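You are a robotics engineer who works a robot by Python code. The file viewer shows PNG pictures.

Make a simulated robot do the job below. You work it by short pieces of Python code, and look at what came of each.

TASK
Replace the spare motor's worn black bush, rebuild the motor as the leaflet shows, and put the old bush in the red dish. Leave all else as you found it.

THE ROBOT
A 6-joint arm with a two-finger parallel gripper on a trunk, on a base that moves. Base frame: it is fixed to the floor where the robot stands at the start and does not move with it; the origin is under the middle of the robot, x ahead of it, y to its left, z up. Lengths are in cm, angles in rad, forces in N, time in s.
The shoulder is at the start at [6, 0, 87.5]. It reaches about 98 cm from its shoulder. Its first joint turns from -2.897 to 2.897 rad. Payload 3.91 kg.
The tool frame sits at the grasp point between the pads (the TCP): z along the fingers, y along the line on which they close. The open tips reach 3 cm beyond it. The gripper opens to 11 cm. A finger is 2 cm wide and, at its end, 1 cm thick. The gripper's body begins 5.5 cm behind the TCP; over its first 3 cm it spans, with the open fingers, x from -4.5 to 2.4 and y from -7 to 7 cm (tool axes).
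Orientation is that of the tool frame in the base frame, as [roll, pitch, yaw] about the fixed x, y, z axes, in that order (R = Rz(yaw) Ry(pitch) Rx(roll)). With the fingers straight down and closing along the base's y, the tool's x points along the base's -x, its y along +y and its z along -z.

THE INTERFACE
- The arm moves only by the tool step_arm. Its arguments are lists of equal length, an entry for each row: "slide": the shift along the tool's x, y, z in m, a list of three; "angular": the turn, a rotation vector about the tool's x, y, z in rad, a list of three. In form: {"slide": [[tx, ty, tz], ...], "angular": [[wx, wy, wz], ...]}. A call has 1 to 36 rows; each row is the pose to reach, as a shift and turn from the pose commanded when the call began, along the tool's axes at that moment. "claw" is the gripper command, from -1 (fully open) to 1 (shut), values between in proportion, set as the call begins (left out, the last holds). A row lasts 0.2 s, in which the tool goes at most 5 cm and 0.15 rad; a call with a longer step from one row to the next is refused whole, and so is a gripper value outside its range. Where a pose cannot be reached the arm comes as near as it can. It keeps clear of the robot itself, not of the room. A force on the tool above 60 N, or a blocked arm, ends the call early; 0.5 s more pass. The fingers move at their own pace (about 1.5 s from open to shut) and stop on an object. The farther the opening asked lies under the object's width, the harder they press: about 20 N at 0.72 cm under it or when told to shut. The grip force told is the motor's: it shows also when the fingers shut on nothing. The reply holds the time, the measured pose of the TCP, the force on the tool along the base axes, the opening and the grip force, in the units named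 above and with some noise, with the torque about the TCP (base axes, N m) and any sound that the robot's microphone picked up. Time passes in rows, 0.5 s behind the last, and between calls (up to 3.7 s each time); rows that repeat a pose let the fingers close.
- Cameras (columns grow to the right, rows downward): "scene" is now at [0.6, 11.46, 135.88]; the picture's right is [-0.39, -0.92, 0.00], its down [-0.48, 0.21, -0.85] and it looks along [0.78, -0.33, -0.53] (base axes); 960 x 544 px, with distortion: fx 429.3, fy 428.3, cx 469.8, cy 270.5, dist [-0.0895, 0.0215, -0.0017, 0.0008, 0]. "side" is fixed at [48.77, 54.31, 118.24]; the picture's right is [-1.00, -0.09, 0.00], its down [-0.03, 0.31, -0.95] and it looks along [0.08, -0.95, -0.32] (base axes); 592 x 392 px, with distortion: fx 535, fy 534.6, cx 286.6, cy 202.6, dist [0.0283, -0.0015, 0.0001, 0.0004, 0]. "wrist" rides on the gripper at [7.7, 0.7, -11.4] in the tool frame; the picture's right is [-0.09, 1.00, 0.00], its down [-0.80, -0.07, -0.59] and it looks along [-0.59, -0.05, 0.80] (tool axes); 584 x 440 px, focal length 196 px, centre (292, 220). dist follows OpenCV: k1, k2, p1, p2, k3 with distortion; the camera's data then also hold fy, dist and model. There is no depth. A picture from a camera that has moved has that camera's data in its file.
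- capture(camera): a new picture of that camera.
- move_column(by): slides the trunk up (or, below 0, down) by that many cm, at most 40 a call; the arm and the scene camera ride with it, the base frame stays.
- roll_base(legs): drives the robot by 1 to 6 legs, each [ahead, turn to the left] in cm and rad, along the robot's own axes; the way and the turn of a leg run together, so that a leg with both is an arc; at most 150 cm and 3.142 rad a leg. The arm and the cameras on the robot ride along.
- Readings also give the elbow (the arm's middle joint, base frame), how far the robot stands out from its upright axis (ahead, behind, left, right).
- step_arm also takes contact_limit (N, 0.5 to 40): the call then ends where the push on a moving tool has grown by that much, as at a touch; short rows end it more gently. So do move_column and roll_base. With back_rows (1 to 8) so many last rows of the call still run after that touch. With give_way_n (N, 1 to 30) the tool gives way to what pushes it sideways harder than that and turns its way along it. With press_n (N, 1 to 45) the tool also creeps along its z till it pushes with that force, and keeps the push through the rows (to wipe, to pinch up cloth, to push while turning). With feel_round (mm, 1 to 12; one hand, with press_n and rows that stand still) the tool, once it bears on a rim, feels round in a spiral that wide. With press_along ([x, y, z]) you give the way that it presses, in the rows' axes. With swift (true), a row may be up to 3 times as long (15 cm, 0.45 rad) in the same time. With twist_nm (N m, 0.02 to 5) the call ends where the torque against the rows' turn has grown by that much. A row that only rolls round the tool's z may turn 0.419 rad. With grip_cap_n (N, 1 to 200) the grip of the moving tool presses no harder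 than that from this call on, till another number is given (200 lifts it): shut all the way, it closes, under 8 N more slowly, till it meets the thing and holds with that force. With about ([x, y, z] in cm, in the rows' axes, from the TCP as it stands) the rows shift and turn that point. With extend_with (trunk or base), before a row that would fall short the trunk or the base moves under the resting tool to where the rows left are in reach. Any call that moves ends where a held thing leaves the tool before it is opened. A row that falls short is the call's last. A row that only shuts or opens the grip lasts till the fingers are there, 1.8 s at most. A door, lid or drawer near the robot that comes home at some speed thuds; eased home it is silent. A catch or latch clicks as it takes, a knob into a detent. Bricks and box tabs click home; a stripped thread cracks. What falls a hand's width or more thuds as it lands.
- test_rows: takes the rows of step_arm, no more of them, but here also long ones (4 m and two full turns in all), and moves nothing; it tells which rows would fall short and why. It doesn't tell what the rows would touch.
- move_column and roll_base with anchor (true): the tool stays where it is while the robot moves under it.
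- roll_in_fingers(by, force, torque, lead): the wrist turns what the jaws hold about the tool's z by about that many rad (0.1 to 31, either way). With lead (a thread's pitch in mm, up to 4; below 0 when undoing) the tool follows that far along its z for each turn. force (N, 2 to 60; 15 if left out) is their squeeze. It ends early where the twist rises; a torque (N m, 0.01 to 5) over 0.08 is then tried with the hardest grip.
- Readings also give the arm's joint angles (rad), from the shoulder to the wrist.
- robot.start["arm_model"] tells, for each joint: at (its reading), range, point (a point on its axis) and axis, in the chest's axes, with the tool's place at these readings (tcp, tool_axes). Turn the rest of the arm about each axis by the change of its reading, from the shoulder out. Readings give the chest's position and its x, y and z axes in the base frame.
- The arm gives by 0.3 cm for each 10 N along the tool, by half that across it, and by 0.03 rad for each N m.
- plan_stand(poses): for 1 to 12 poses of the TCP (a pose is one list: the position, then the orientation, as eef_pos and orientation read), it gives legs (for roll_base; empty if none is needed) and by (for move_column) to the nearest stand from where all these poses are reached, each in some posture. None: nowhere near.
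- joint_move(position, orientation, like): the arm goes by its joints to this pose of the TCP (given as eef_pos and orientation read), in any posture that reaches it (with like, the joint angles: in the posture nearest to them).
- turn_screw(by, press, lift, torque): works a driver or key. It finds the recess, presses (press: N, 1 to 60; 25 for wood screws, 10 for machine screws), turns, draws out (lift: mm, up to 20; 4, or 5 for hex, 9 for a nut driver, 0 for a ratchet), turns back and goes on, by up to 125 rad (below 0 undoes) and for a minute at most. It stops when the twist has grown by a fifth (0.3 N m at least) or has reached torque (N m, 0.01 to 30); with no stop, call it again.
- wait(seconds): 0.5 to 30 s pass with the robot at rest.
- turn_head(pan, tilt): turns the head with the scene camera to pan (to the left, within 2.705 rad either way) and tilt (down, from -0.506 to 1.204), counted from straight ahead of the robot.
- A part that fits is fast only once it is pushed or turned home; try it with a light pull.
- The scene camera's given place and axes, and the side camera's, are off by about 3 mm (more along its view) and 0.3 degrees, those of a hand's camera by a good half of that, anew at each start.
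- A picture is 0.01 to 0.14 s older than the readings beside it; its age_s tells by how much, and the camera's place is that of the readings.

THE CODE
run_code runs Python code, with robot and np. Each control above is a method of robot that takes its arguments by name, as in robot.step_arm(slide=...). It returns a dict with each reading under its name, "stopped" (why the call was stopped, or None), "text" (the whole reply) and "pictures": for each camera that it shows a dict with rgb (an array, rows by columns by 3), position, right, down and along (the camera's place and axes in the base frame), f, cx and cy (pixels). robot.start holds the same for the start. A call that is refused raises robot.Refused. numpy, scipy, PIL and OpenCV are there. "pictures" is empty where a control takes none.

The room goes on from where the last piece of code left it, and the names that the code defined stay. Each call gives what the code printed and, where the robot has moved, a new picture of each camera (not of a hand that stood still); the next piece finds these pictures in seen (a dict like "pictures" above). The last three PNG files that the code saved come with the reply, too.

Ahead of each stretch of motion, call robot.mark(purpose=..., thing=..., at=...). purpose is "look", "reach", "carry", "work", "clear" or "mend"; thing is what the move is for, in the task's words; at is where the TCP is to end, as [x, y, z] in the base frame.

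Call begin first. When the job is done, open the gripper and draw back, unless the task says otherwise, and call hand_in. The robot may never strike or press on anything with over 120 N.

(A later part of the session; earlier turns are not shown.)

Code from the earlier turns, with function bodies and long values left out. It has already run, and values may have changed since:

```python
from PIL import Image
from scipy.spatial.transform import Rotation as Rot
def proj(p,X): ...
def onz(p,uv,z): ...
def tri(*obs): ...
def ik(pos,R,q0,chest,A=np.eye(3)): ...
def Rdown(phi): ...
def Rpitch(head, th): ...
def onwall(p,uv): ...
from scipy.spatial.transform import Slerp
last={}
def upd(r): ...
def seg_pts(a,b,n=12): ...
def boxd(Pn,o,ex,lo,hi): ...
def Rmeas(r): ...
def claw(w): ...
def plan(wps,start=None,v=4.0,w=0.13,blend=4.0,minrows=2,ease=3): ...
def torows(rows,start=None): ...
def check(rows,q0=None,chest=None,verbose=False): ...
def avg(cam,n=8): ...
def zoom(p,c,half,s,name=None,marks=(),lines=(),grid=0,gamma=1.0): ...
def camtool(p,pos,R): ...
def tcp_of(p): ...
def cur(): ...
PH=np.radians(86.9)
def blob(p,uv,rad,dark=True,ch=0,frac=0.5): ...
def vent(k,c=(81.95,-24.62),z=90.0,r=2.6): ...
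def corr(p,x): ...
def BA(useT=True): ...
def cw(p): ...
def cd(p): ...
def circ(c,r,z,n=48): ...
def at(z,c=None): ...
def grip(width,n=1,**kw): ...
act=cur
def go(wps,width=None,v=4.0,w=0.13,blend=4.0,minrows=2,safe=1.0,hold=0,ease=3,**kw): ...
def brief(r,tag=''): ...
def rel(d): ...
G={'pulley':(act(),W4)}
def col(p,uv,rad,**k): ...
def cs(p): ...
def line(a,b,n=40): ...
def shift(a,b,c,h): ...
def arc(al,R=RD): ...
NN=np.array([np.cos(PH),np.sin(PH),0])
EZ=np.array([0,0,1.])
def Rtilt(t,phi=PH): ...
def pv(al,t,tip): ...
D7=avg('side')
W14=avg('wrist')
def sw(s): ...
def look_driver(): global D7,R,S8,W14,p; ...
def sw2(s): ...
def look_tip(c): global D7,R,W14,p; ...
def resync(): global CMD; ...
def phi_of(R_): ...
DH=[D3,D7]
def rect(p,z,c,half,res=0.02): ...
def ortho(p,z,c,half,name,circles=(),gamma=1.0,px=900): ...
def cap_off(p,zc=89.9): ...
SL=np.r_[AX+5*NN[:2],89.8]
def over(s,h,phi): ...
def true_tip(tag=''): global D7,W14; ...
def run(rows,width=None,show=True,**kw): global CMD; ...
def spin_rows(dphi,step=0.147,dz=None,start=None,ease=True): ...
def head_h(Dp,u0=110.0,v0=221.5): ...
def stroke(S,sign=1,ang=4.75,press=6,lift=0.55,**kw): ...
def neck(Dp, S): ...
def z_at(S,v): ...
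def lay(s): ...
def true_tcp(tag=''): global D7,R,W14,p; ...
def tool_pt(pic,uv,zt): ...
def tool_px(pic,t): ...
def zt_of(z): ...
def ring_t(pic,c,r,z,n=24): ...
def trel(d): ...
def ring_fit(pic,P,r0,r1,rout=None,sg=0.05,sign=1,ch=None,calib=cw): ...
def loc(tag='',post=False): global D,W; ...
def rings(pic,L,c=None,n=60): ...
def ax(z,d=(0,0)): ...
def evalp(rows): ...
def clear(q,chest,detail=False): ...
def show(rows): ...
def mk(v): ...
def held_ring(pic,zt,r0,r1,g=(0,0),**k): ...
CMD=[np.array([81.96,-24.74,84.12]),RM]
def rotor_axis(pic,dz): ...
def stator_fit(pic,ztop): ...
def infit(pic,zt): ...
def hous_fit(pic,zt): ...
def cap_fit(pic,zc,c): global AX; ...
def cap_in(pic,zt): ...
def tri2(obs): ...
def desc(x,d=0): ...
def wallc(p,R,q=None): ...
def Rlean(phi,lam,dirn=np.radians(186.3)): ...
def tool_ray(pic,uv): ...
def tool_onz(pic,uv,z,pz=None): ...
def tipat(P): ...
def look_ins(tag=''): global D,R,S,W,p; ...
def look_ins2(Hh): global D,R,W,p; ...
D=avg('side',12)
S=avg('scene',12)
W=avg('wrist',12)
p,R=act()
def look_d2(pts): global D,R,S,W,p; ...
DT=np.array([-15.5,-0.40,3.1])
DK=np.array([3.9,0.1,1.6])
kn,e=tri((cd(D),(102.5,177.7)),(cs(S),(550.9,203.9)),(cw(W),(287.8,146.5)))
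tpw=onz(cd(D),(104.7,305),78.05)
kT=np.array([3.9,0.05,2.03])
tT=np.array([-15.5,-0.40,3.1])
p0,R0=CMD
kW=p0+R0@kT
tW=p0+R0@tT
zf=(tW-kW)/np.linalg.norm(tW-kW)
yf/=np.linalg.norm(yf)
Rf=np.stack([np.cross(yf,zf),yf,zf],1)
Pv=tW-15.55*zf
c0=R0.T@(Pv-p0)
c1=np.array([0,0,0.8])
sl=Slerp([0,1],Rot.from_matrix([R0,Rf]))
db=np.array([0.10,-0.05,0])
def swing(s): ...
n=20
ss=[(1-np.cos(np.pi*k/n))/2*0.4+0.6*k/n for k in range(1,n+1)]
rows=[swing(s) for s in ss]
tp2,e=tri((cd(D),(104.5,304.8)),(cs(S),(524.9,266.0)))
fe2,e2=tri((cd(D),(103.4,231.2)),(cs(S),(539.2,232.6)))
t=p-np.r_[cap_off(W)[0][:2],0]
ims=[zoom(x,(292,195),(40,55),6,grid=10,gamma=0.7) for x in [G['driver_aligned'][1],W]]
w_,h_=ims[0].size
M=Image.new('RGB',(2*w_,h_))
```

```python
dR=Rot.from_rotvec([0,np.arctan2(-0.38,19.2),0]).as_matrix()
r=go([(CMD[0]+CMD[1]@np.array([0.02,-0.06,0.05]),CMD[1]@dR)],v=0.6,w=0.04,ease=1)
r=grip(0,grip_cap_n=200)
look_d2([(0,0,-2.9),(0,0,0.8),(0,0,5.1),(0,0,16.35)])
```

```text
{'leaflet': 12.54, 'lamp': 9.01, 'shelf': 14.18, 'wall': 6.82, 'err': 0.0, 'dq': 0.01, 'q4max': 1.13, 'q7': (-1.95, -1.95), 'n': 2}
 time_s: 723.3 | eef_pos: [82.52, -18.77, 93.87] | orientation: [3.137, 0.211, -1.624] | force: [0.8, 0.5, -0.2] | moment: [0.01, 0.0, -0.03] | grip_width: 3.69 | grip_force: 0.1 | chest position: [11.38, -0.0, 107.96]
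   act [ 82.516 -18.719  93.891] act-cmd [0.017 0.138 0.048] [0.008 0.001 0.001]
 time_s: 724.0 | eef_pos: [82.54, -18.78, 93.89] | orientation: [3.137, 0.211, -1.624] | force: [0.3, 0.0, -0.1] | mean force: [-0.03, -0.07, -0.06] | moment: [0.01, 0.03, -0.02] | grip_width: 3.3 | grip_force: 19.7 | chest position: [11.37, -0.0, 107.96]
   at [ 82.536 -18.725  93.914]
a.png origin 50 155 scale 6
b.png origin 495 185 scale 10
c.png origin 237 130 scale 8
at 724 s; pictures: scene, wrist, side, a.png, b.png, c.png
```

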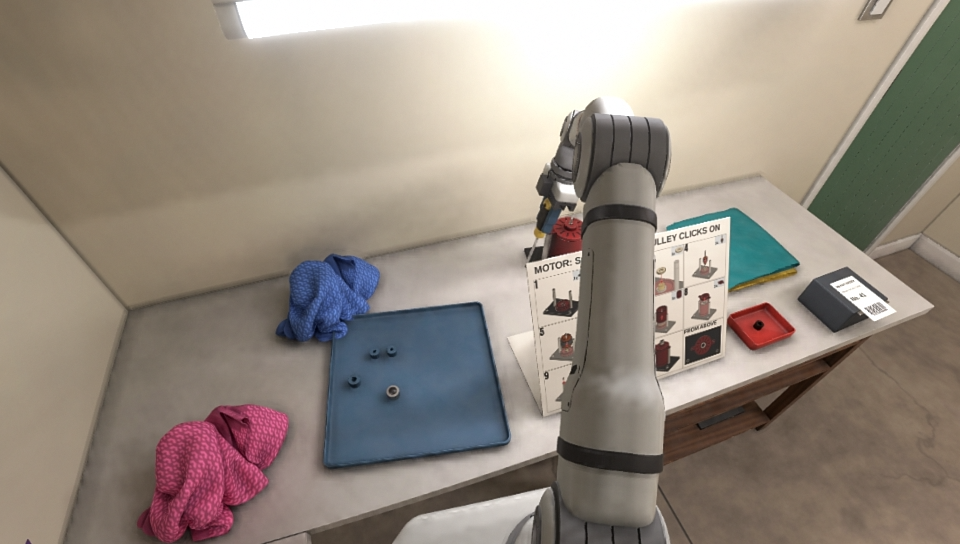

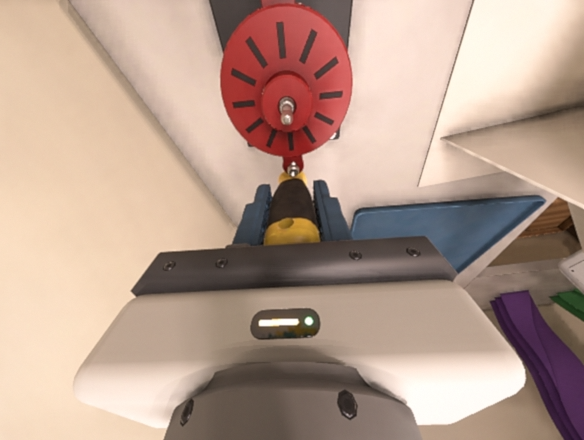

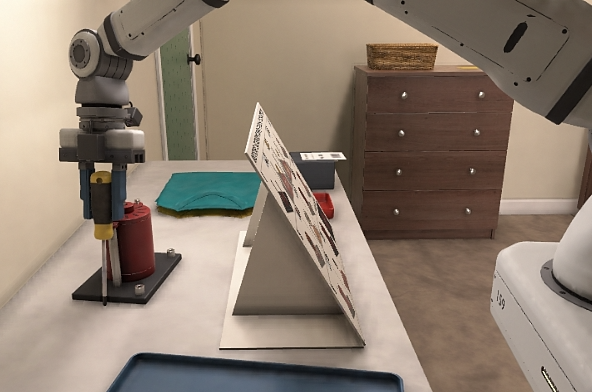

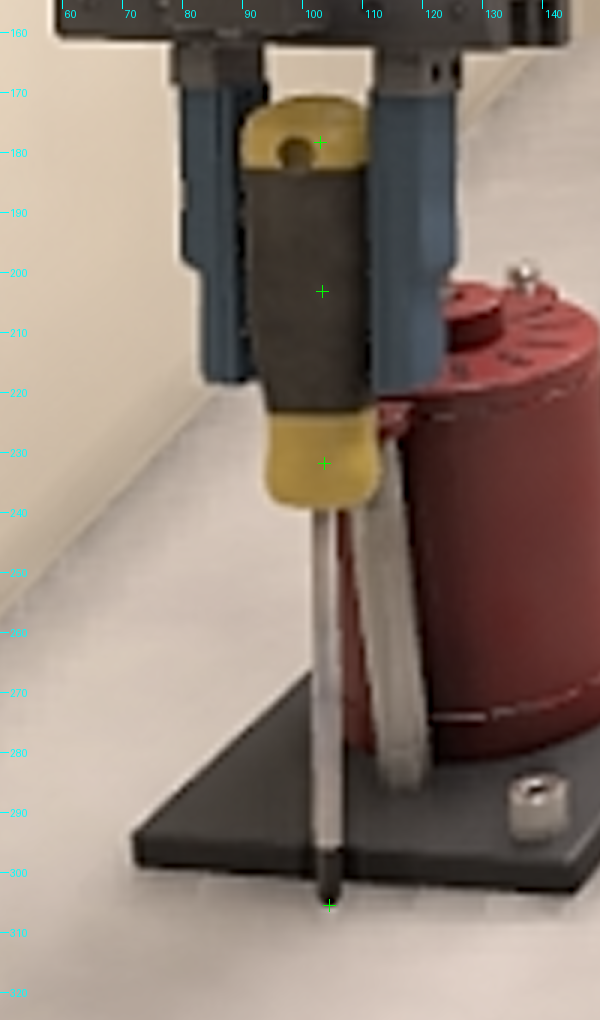

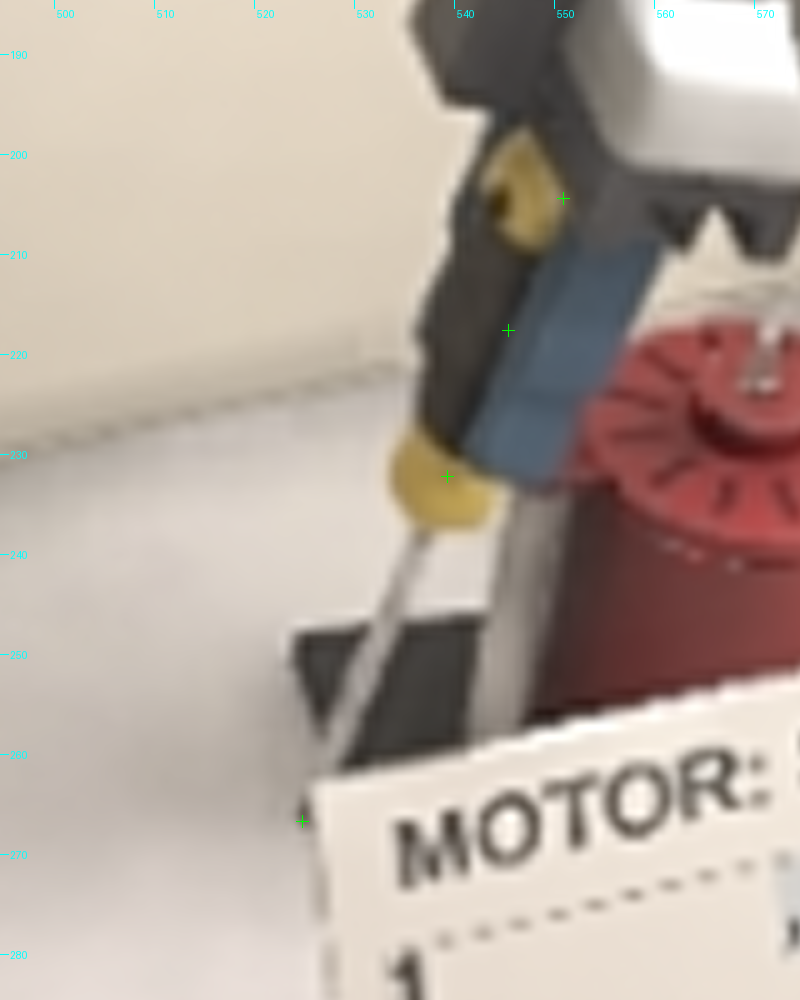

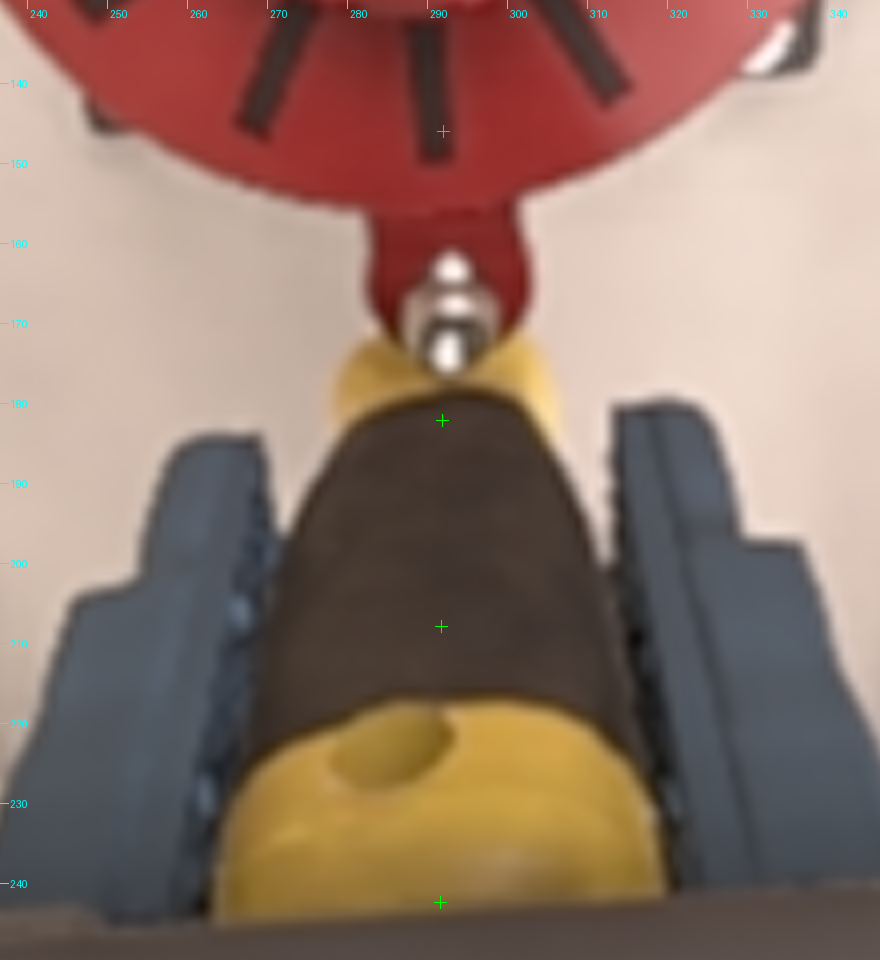

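```python
tipT=np.array([0.,0.,16.3]);LT=16.3
def tipR(t,R_): return (np.array(t,float)-R_@tipT,R_)
PS=5.4
robot.mark(purpose='carry',thing='screwdriver to the near screw',at=(SL+[0,0,1.1+LT]).tolist())
wps=[tipR([82.6,-15.1,79.5],Rtilt(np.radians(-7),PH+np.pi)),tipR([82.5,-15.6,84],Rtilt(np.radians(-2),PH+np.pi+0.15)),tipR([82.4,-16.8,91.8],Rdown(5.25)),over(SL+[0.0,-0.15,0],1.15,PS)]
r=go(wps,v=2.5,w=0.13,blend=1.5,hold=1)
def look_tip(c,h=25):
    global D7,W14,p,R
    D7=avg('side',10);W14=avg('wrist',10);p,R=act();t=p+R@tipT
    zoom(D7,proj(cd(D7),c+[0,0,0.8]),18,24,'a.png',grid=5,gamma=0.8,marks=proj(cd(D7),[c,t]))
    zoom(W14,(292,148),h,int(440/h),'b.png',grid=5,gamma=0.8,marks=proj(cw(W14),[c,t]))
    print('tip by pose',t,'off',t-c)
look_tip(SL+[0,0,0.4]);t=true_tip();print(t-SL)
```

```text
{'leaflet': 13.03, 'lamp': 4.1, 'shelf': 10.19, 'wall': 6.22, 'err': 0.0, 'dq': 0.13, 'q4max': 1.17, 'q7': (-2.55, -1.88), 'n': 10}
 time_s: 726.4 | eef_pos: [82.15, -19.72, 107.47] | orientation: [-3.138, 0.008, -0.887] | force: [-0.8, 0.2, 0.2] | moment: [0.01, 0.0, 0.0] | grip_width: 3.29 | grip_force: 19.9 | chest position: [11.37, -0.01, 107.96]
   act [ 82.158 -19.652 107.468] act-cmd [-0.118  0.111  0.218] [ 0.007  0.002 -0.003]
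a.png origin 91 196 scale 24
b.png origin 267 123 scale 17
tip by pose [ 82.119 -19.534  91.168] off [-0.158  0.079  0.968]
 tip [ 82.197 -19.43   91.168] cap_off [-0.078 -0.104  0.002] -0.279
[-0.08   0.183  1.368]
at 726 s; pictures: scene, wrist, side, a.png, b.png
```

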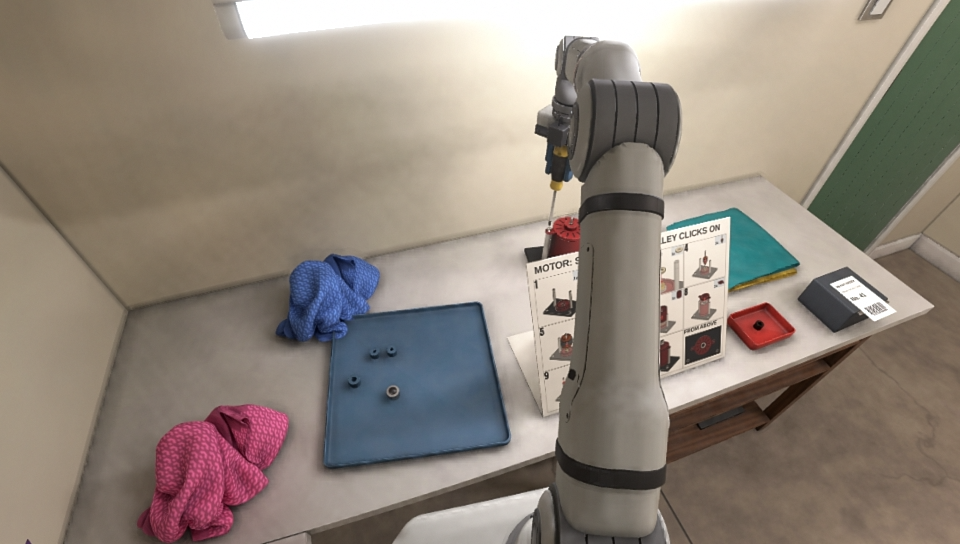

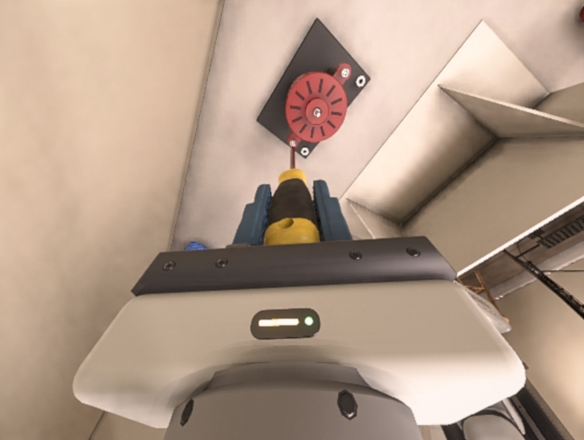

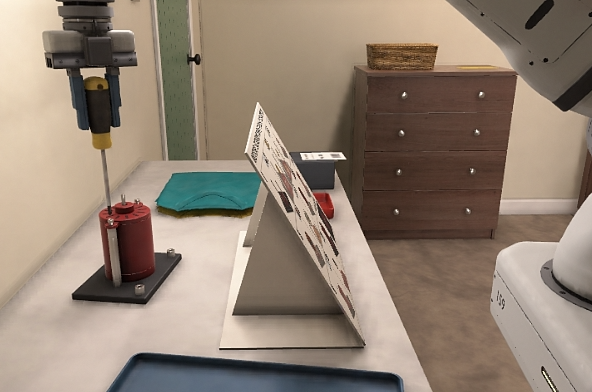

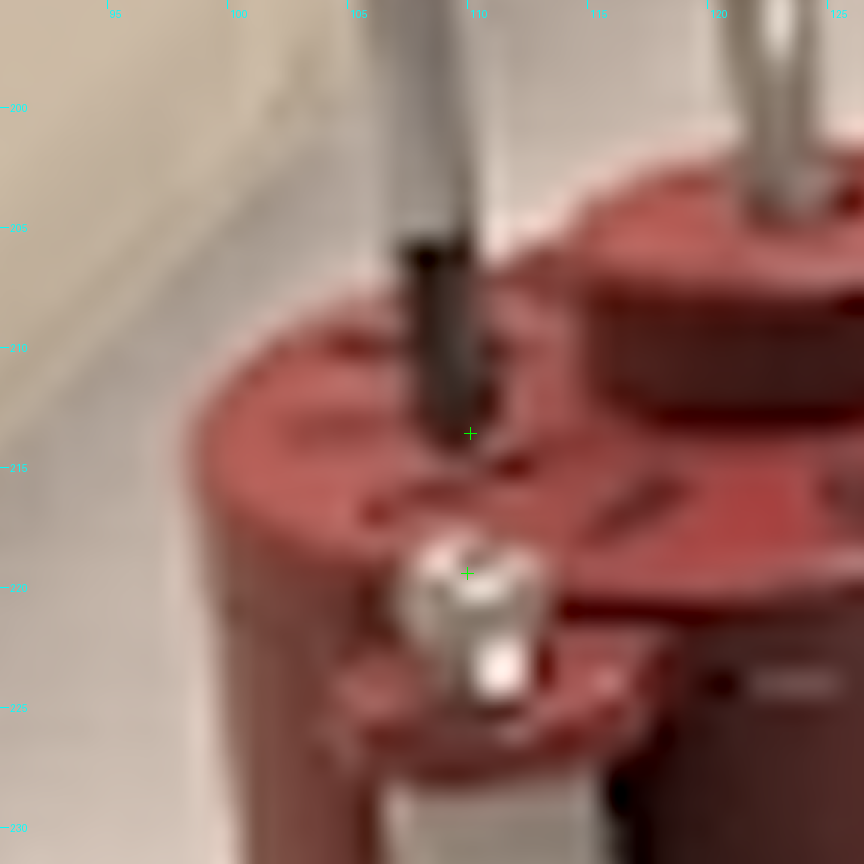

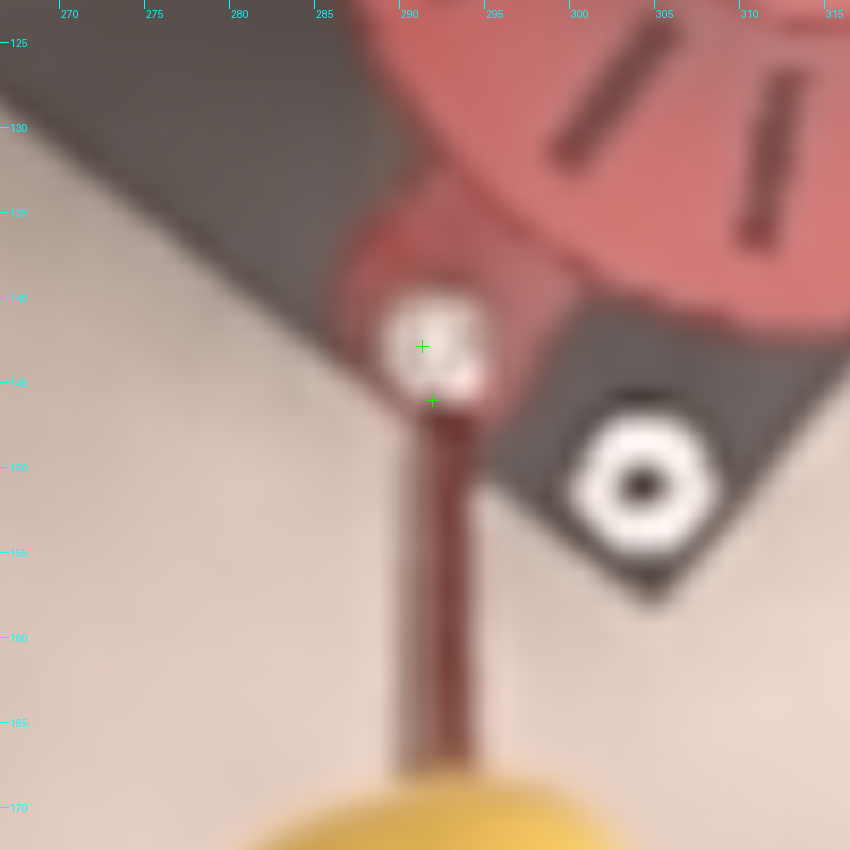

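```python
robot.mark(purpose='work',thing='tighten the near screw',at=(SL+[0,0,LT-0.15]).tolist())
d=np.array([0.11,-0.15,0])
r=go([rel(d+[0,0,-0.4]),rel(d+[0,0,-1.6])],v=0.15,ease=1,blend=0.1,contact_limit=4)
look_tip(SL+[0,0,0.4],18);t=true_tip();print(t-SL,neck(D7,SL+[0,0,0.3]))
```

```text
{'leaflet': 16.29, 'lamp': 4.7, 'shelf': 10.8, 'wall': 7.74, 'err': 0.0, 'dq': 0.0, 'q4max': 1.05, 'q7': (-2.56, -2.55), 'n': 12}
 time_s: 728.8 | eef_pos: [82.44, -19.89, 106.54] | orientation: [-3.14, 0.011, -0.891] | force: [-1.5, -0.7, 0.8] | moment: [0.02, 0.11, 0.01] | grip_width: 3.29 | grip_force: 19.6 | chest position: [11.36, -0.0, 107.96] | stopped in row 10: the force on the tool changed by as much as was asked; the commanded pose now lies on the row's line, as far along as the tool got
   act [ 82.339 -19.839 106.418] act-cmd [-0.048  0.074  0.768] [ 0.009  0.006 -0.005]
   cmd on line [ 82.386 -19.913 106.478]
a.png origin 91 196 scale 24
b.png origin 274 130 scale 24
tip by pose [ 82.237 -19.686  90.119] off [-0.039 -0.073 -0.081]
 tip [ 82.312 -19.648  90.119] cap_off [-0.075 -0.038  0.002] -0.281
[ 0.036 -0.035  0.319] 210.68
at 729 s; pictures: scene, wrist, side, a.png, b.png
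```

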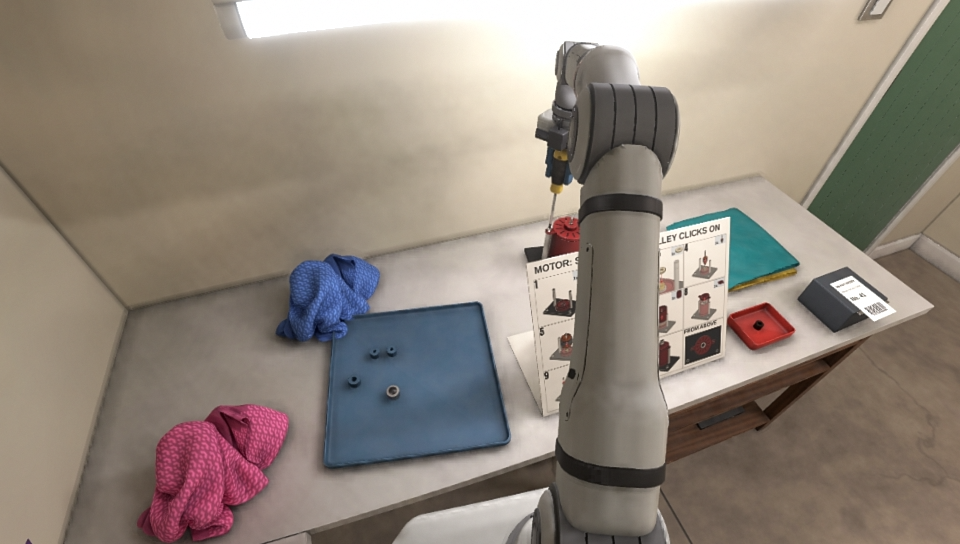

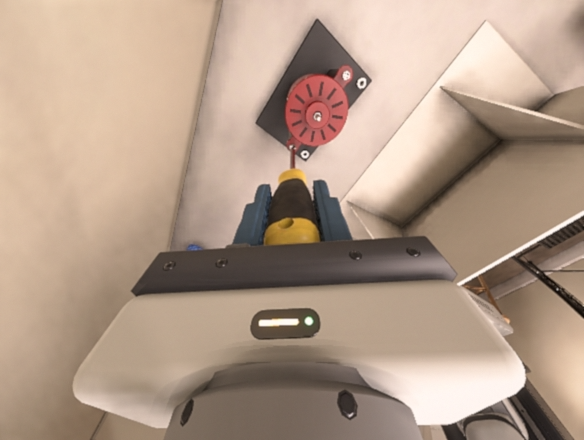

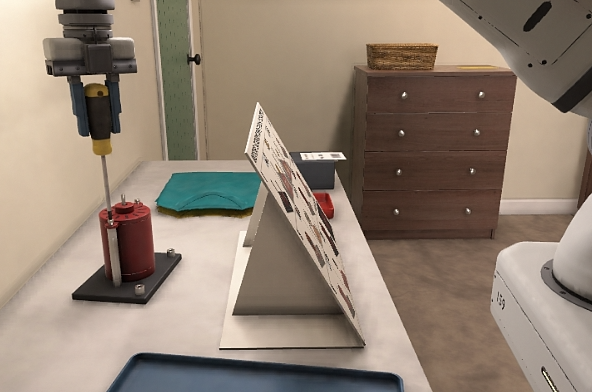

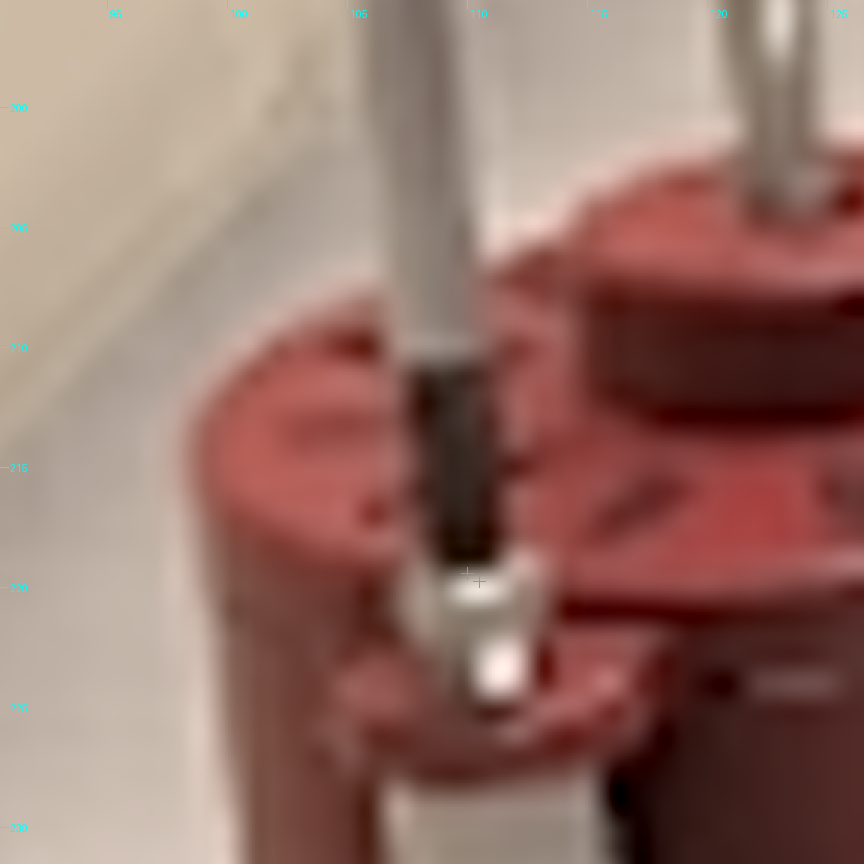

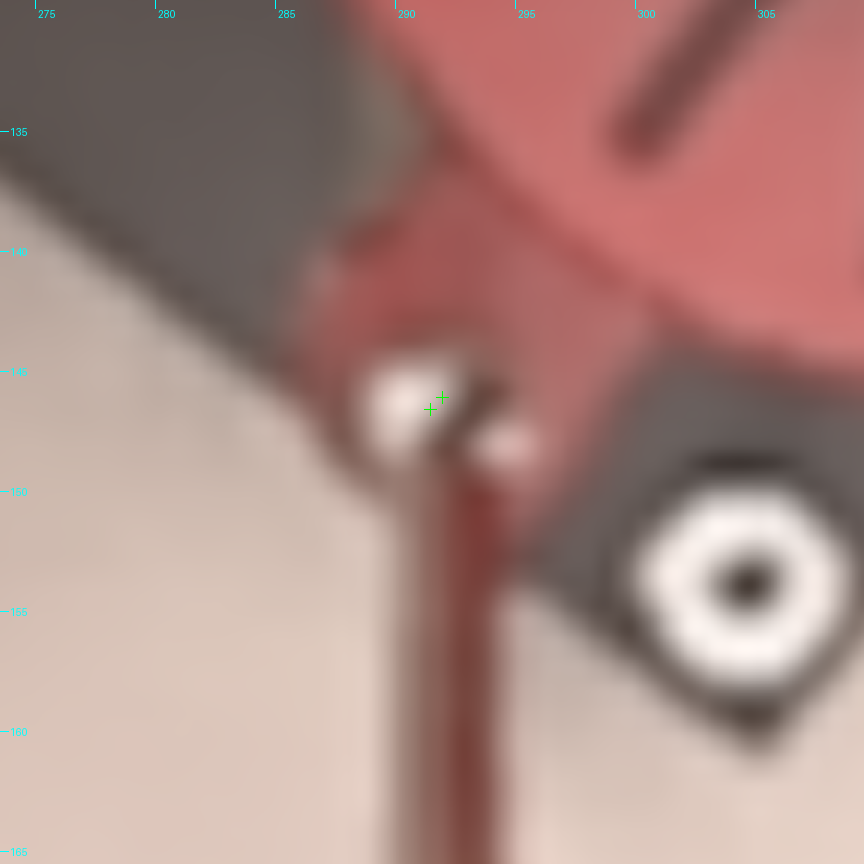

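```python
rows=[tuple(CMD)]*2+spin_rows(-4.98)
print(len(rows),check(rows))
r=run(rows,press_n=6,twist_nm=0.25)
look_tip(SL+[0,0,0.3],18);t=true_tip();print(t-SL,'neck',neck(D7,SL+[0,0,0.3]),'head',head_h(D7,*proj(cd(D7),SL)))
```

```text
36 {'leaflet': 16.12, 'lamp': 5.05, 'shelf': 11.16, 'wall': 5.18, 'err': 0.0, 'dq': 0.15, 'q4max': 1.04, 'q7': (-2.56, 2.42), 'n': 36}
 time_s: 736.4 | eef_pos: [82.45, -20.02, 106.3] | orientation: [-3.131, 0.001, 0.42] | force: [-2.3, 0.4, 4.2] | moment: [0.05, 0.23, 0.0] | grip_width: 3.26 | grip_force: 20.0 | chest position: [11.34, 0.06, 108.0]
   act [ 82.348 -19.855 106.316] act-cmd [-0.039  0.058 -0.162] [0.007 0.005 0.001]
   cmd after press [ 82.386 -19.913 106.182]
a.png origin 92 197 scale 24
b.png origin 274 130 scale 24
tip by pose [ 82.273 -19.736  90.016] off [-0.003 -0.123 -0.084]
 tip [ 82.324 -19.723  90.016] cap_off [-0.051 -0.013 -0.004] -0.228
[ 0.048 -0.11   0.216] neck 211.69 head 220.77
at 736 s; pictures: scene, wrist, side, a.png, b.png
```

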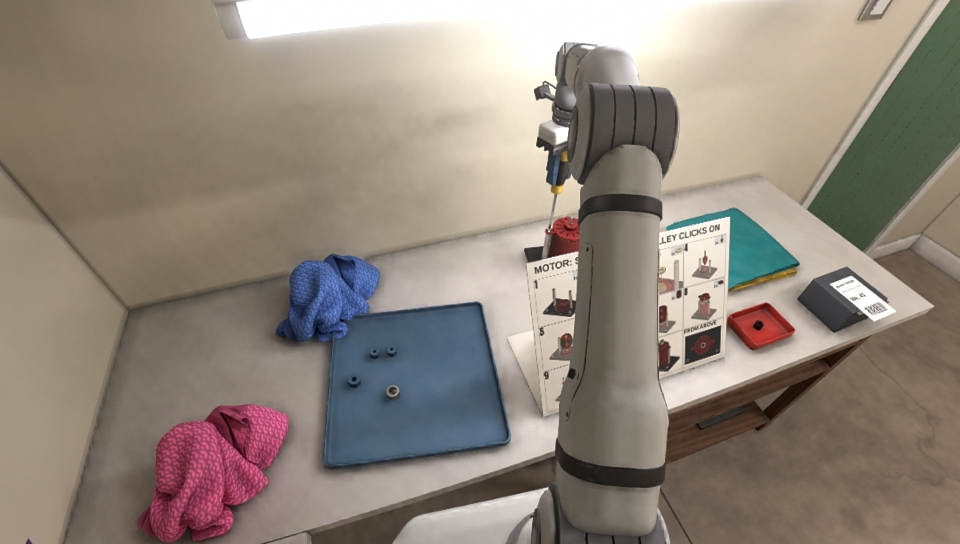

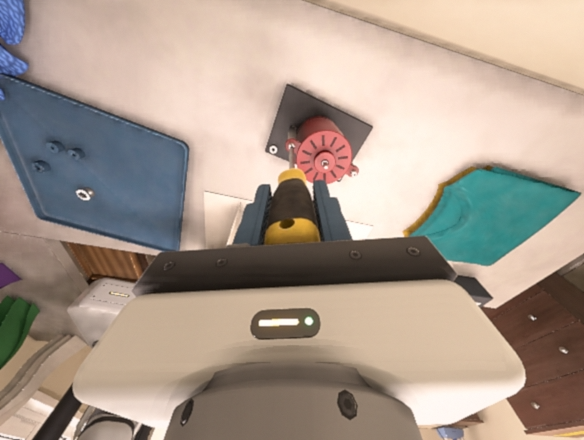

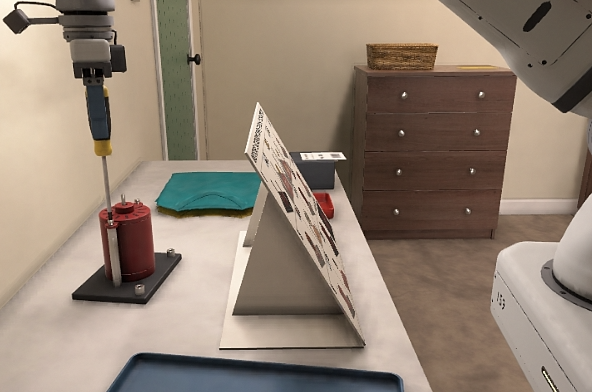

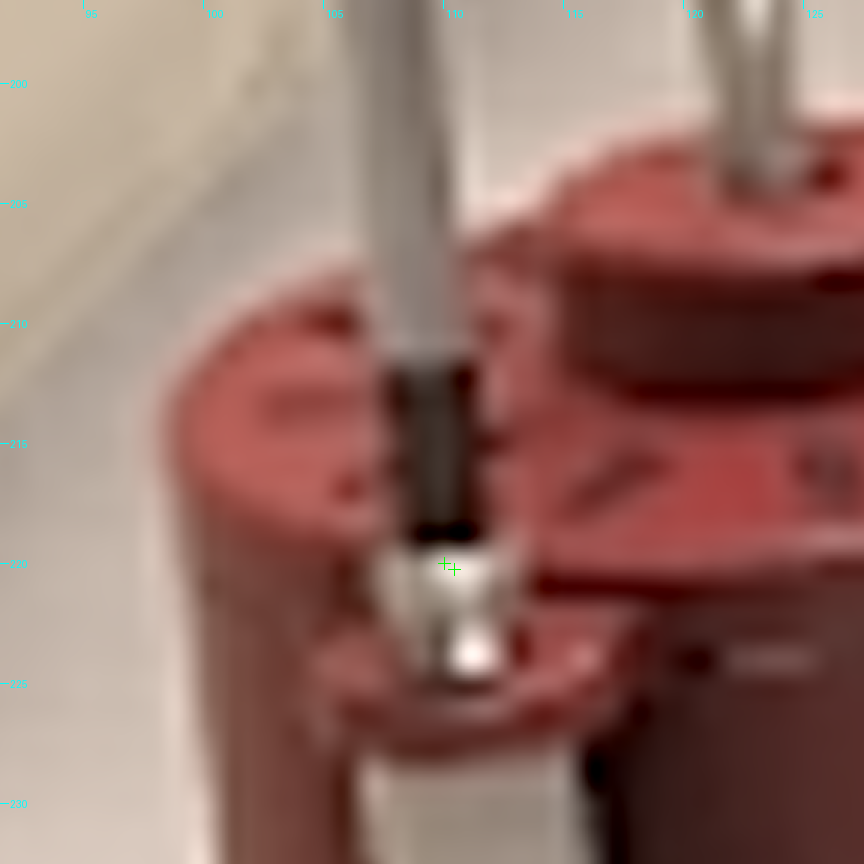

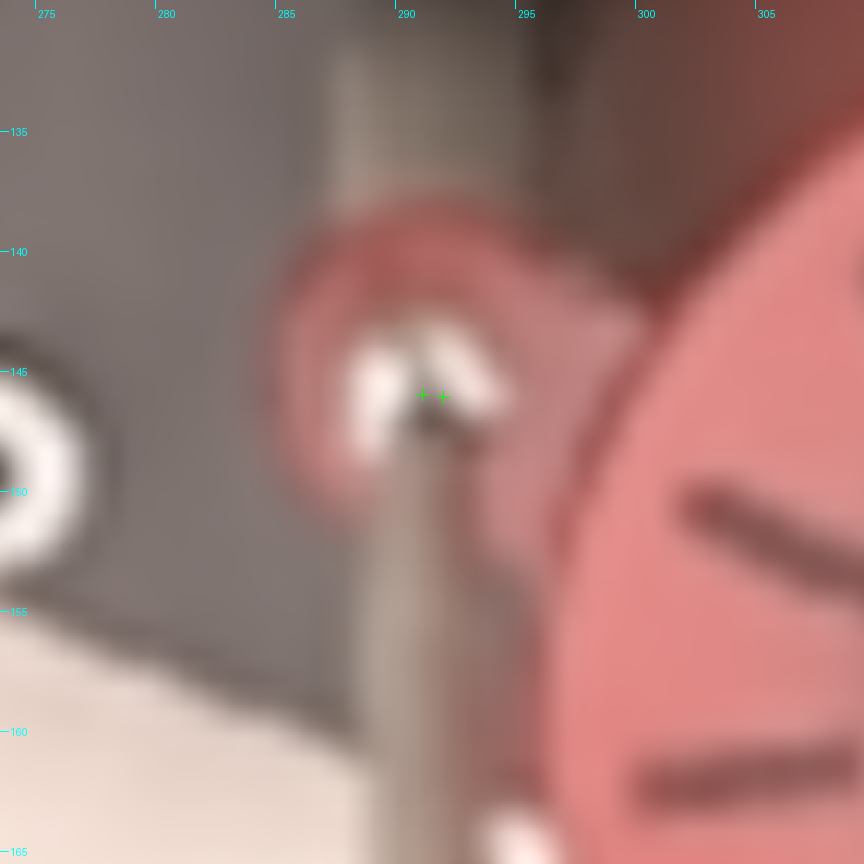

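```python
def back(ang=4.98,lift=0.55):
    rows=[(CMD[0]+EZ*lift*k,CMD[1]) for k in (0.5,1.0,1.0)]
    rows+=spin_rows(ang,step=0.28,start=rows[-1]);rows+=[rows[-1]]
    return run(rows,show=False,swift=True)
def blade_u(Dp,S,h0=2.0,h1=3.5):
    """column of the blade in the side view minus that of the screw's axis"""
    out=[]
    u0,v0=proj(cd(Dp),S+[0,0,h1]);u1,v1=proj(cd(Dp),S+[0,0,h0])
    return u0,v0,u1,v1
r=back(4.75);print(r['stopped'],last['joint angles'][6])
look_tip(SL+[0,0,0.3],18);t=true_tip();print(t-SL)
```

```text
None -2.332
a.png origin 92 197 scale 24
b.png origin 274 130 scale 24
tip by pose [ 82.418 -19.705  90.329] off [ 0.142 -0.092  0.229]
 tip [ 82.387 -19.587  90.329] cap_off [ 0.031 -0.119 -0.   ] -0.284
[0.111 0.026 0.529]
at 741 s; pictures: scene, wrist, side, a.png, b.png
```

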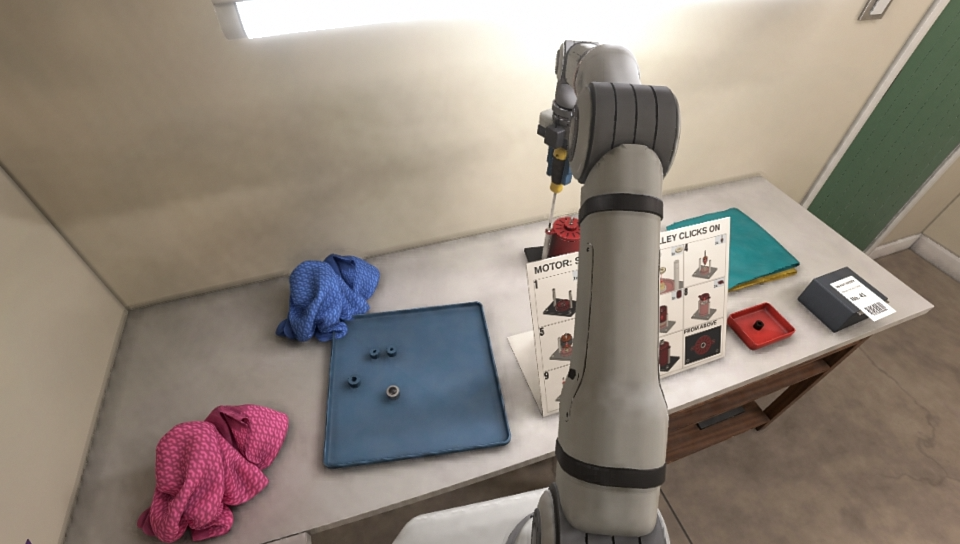

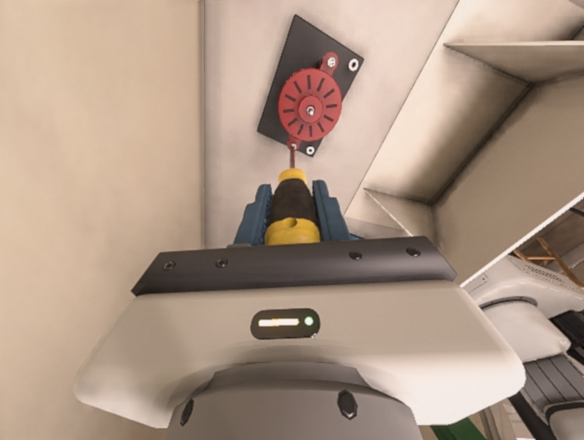

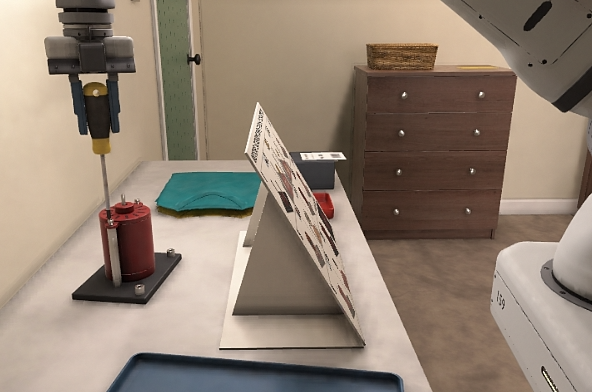

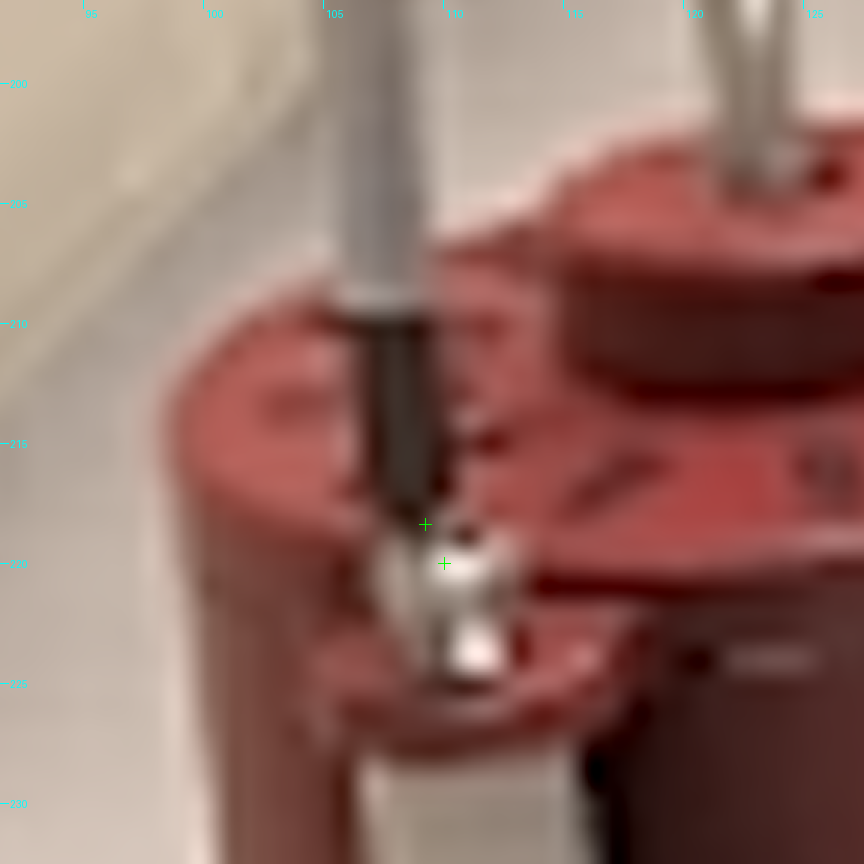

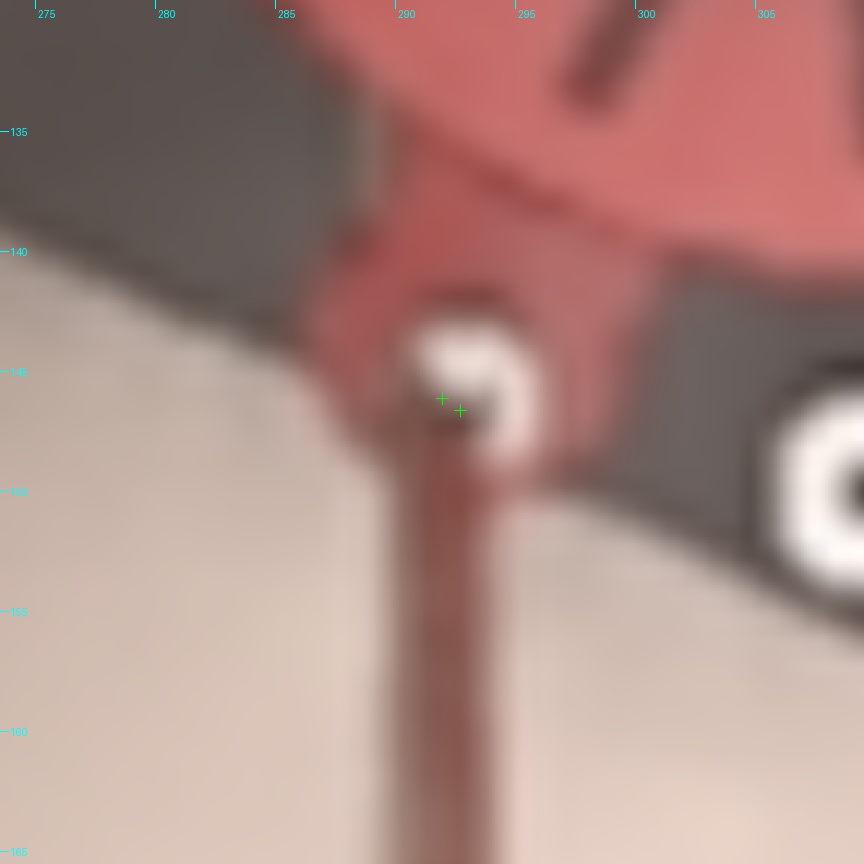

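```python
def turn_in(S,t,ang=4.75,press=7,drop=0.25,tw=0.15):
    d=(S+[-0.05,-0.02,0]-t)*[1,1,0]
    assert np.linalg.norm(d)<0.45,d
    s0=(CMD[0]+0.9*d-EZ*drop,CMD[1]);ph0=phi_of(CMD[1])
    r=run([s0,s0,s0]+spin_rows(-ang,start=s0),show=False,press_n=press,twist_nm=tw)
    t=true_tip('  after');DH.append(D7)
    print('  F',r['force'],'M',r['moment'],'w',r['grip_width'],'neck',neck(D7,S+[0,0,0.15]),'head',head_h(D7,*proj(cd(D7),S)),'q7',last['joint angles'][6],r['stopped'],r.get('heard'))
    return r
r=turn_in(SL,t)
for i in range(2):
    if r['stopped']: break
    r=back(4.75,0.65)
    if r['stopped']: print(r['stopped']);break
    t=true_tip('before');r=turn_in(SL,t,drop=0.33)
look_tip(SL+[0,0,0.2],18)
```

```text
cmd after press [ 82.242 -19.955 105.965]
  after tip [ 82.103 -19.766  89.873] cap_off [-0.083 -0.02   0.002] -0.238
  F [-0.8, 0.8, 6.7] M [0.14, 0.2, -0.03] w 3.18 neck 212.14 head 221.05 q7 2.424 None None
before tip [ 82.143 -19.62   90.212] cap_off [-0.067  0.029  0.003] -0.285
   cmd after press [ 82.317 -19.966 106.017]
  after tip [ 82.166 -19.718  89.89 ] cap_off [-0.018 -0.056 -0.001] -0.234
  F [-1.0, 0.7, 5.4] M [0.04, 0.24, 0.03] w 3.14 neck 212.37 head 221.22 q7 2.423 None None
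before tip [ 82.285 -19.753  90.129] cap_off [-0.123 -0.181  0.002] -0.289
   cmd after press [ 82.264 -19.858 105.898]
  after tip [ 82.211 -19.727  89.757] cap_off [ 0.031  0.059 -0.011] -0.228
  F [1.2, -0.1, 7.5] M [-0.03, -0.04, 0.01] w 3.14 neck 212.62 head 221.54 q7 2.423 None None
a.png origin 92 198 scale 24
b.png origin 274 130 scale 24
tip by pose [ 82.242 -19.668  89.757] off [-0.035 -0.055 -0.243]
at 773 s; pictures: scene, wrist, side, a.png, b.png
```

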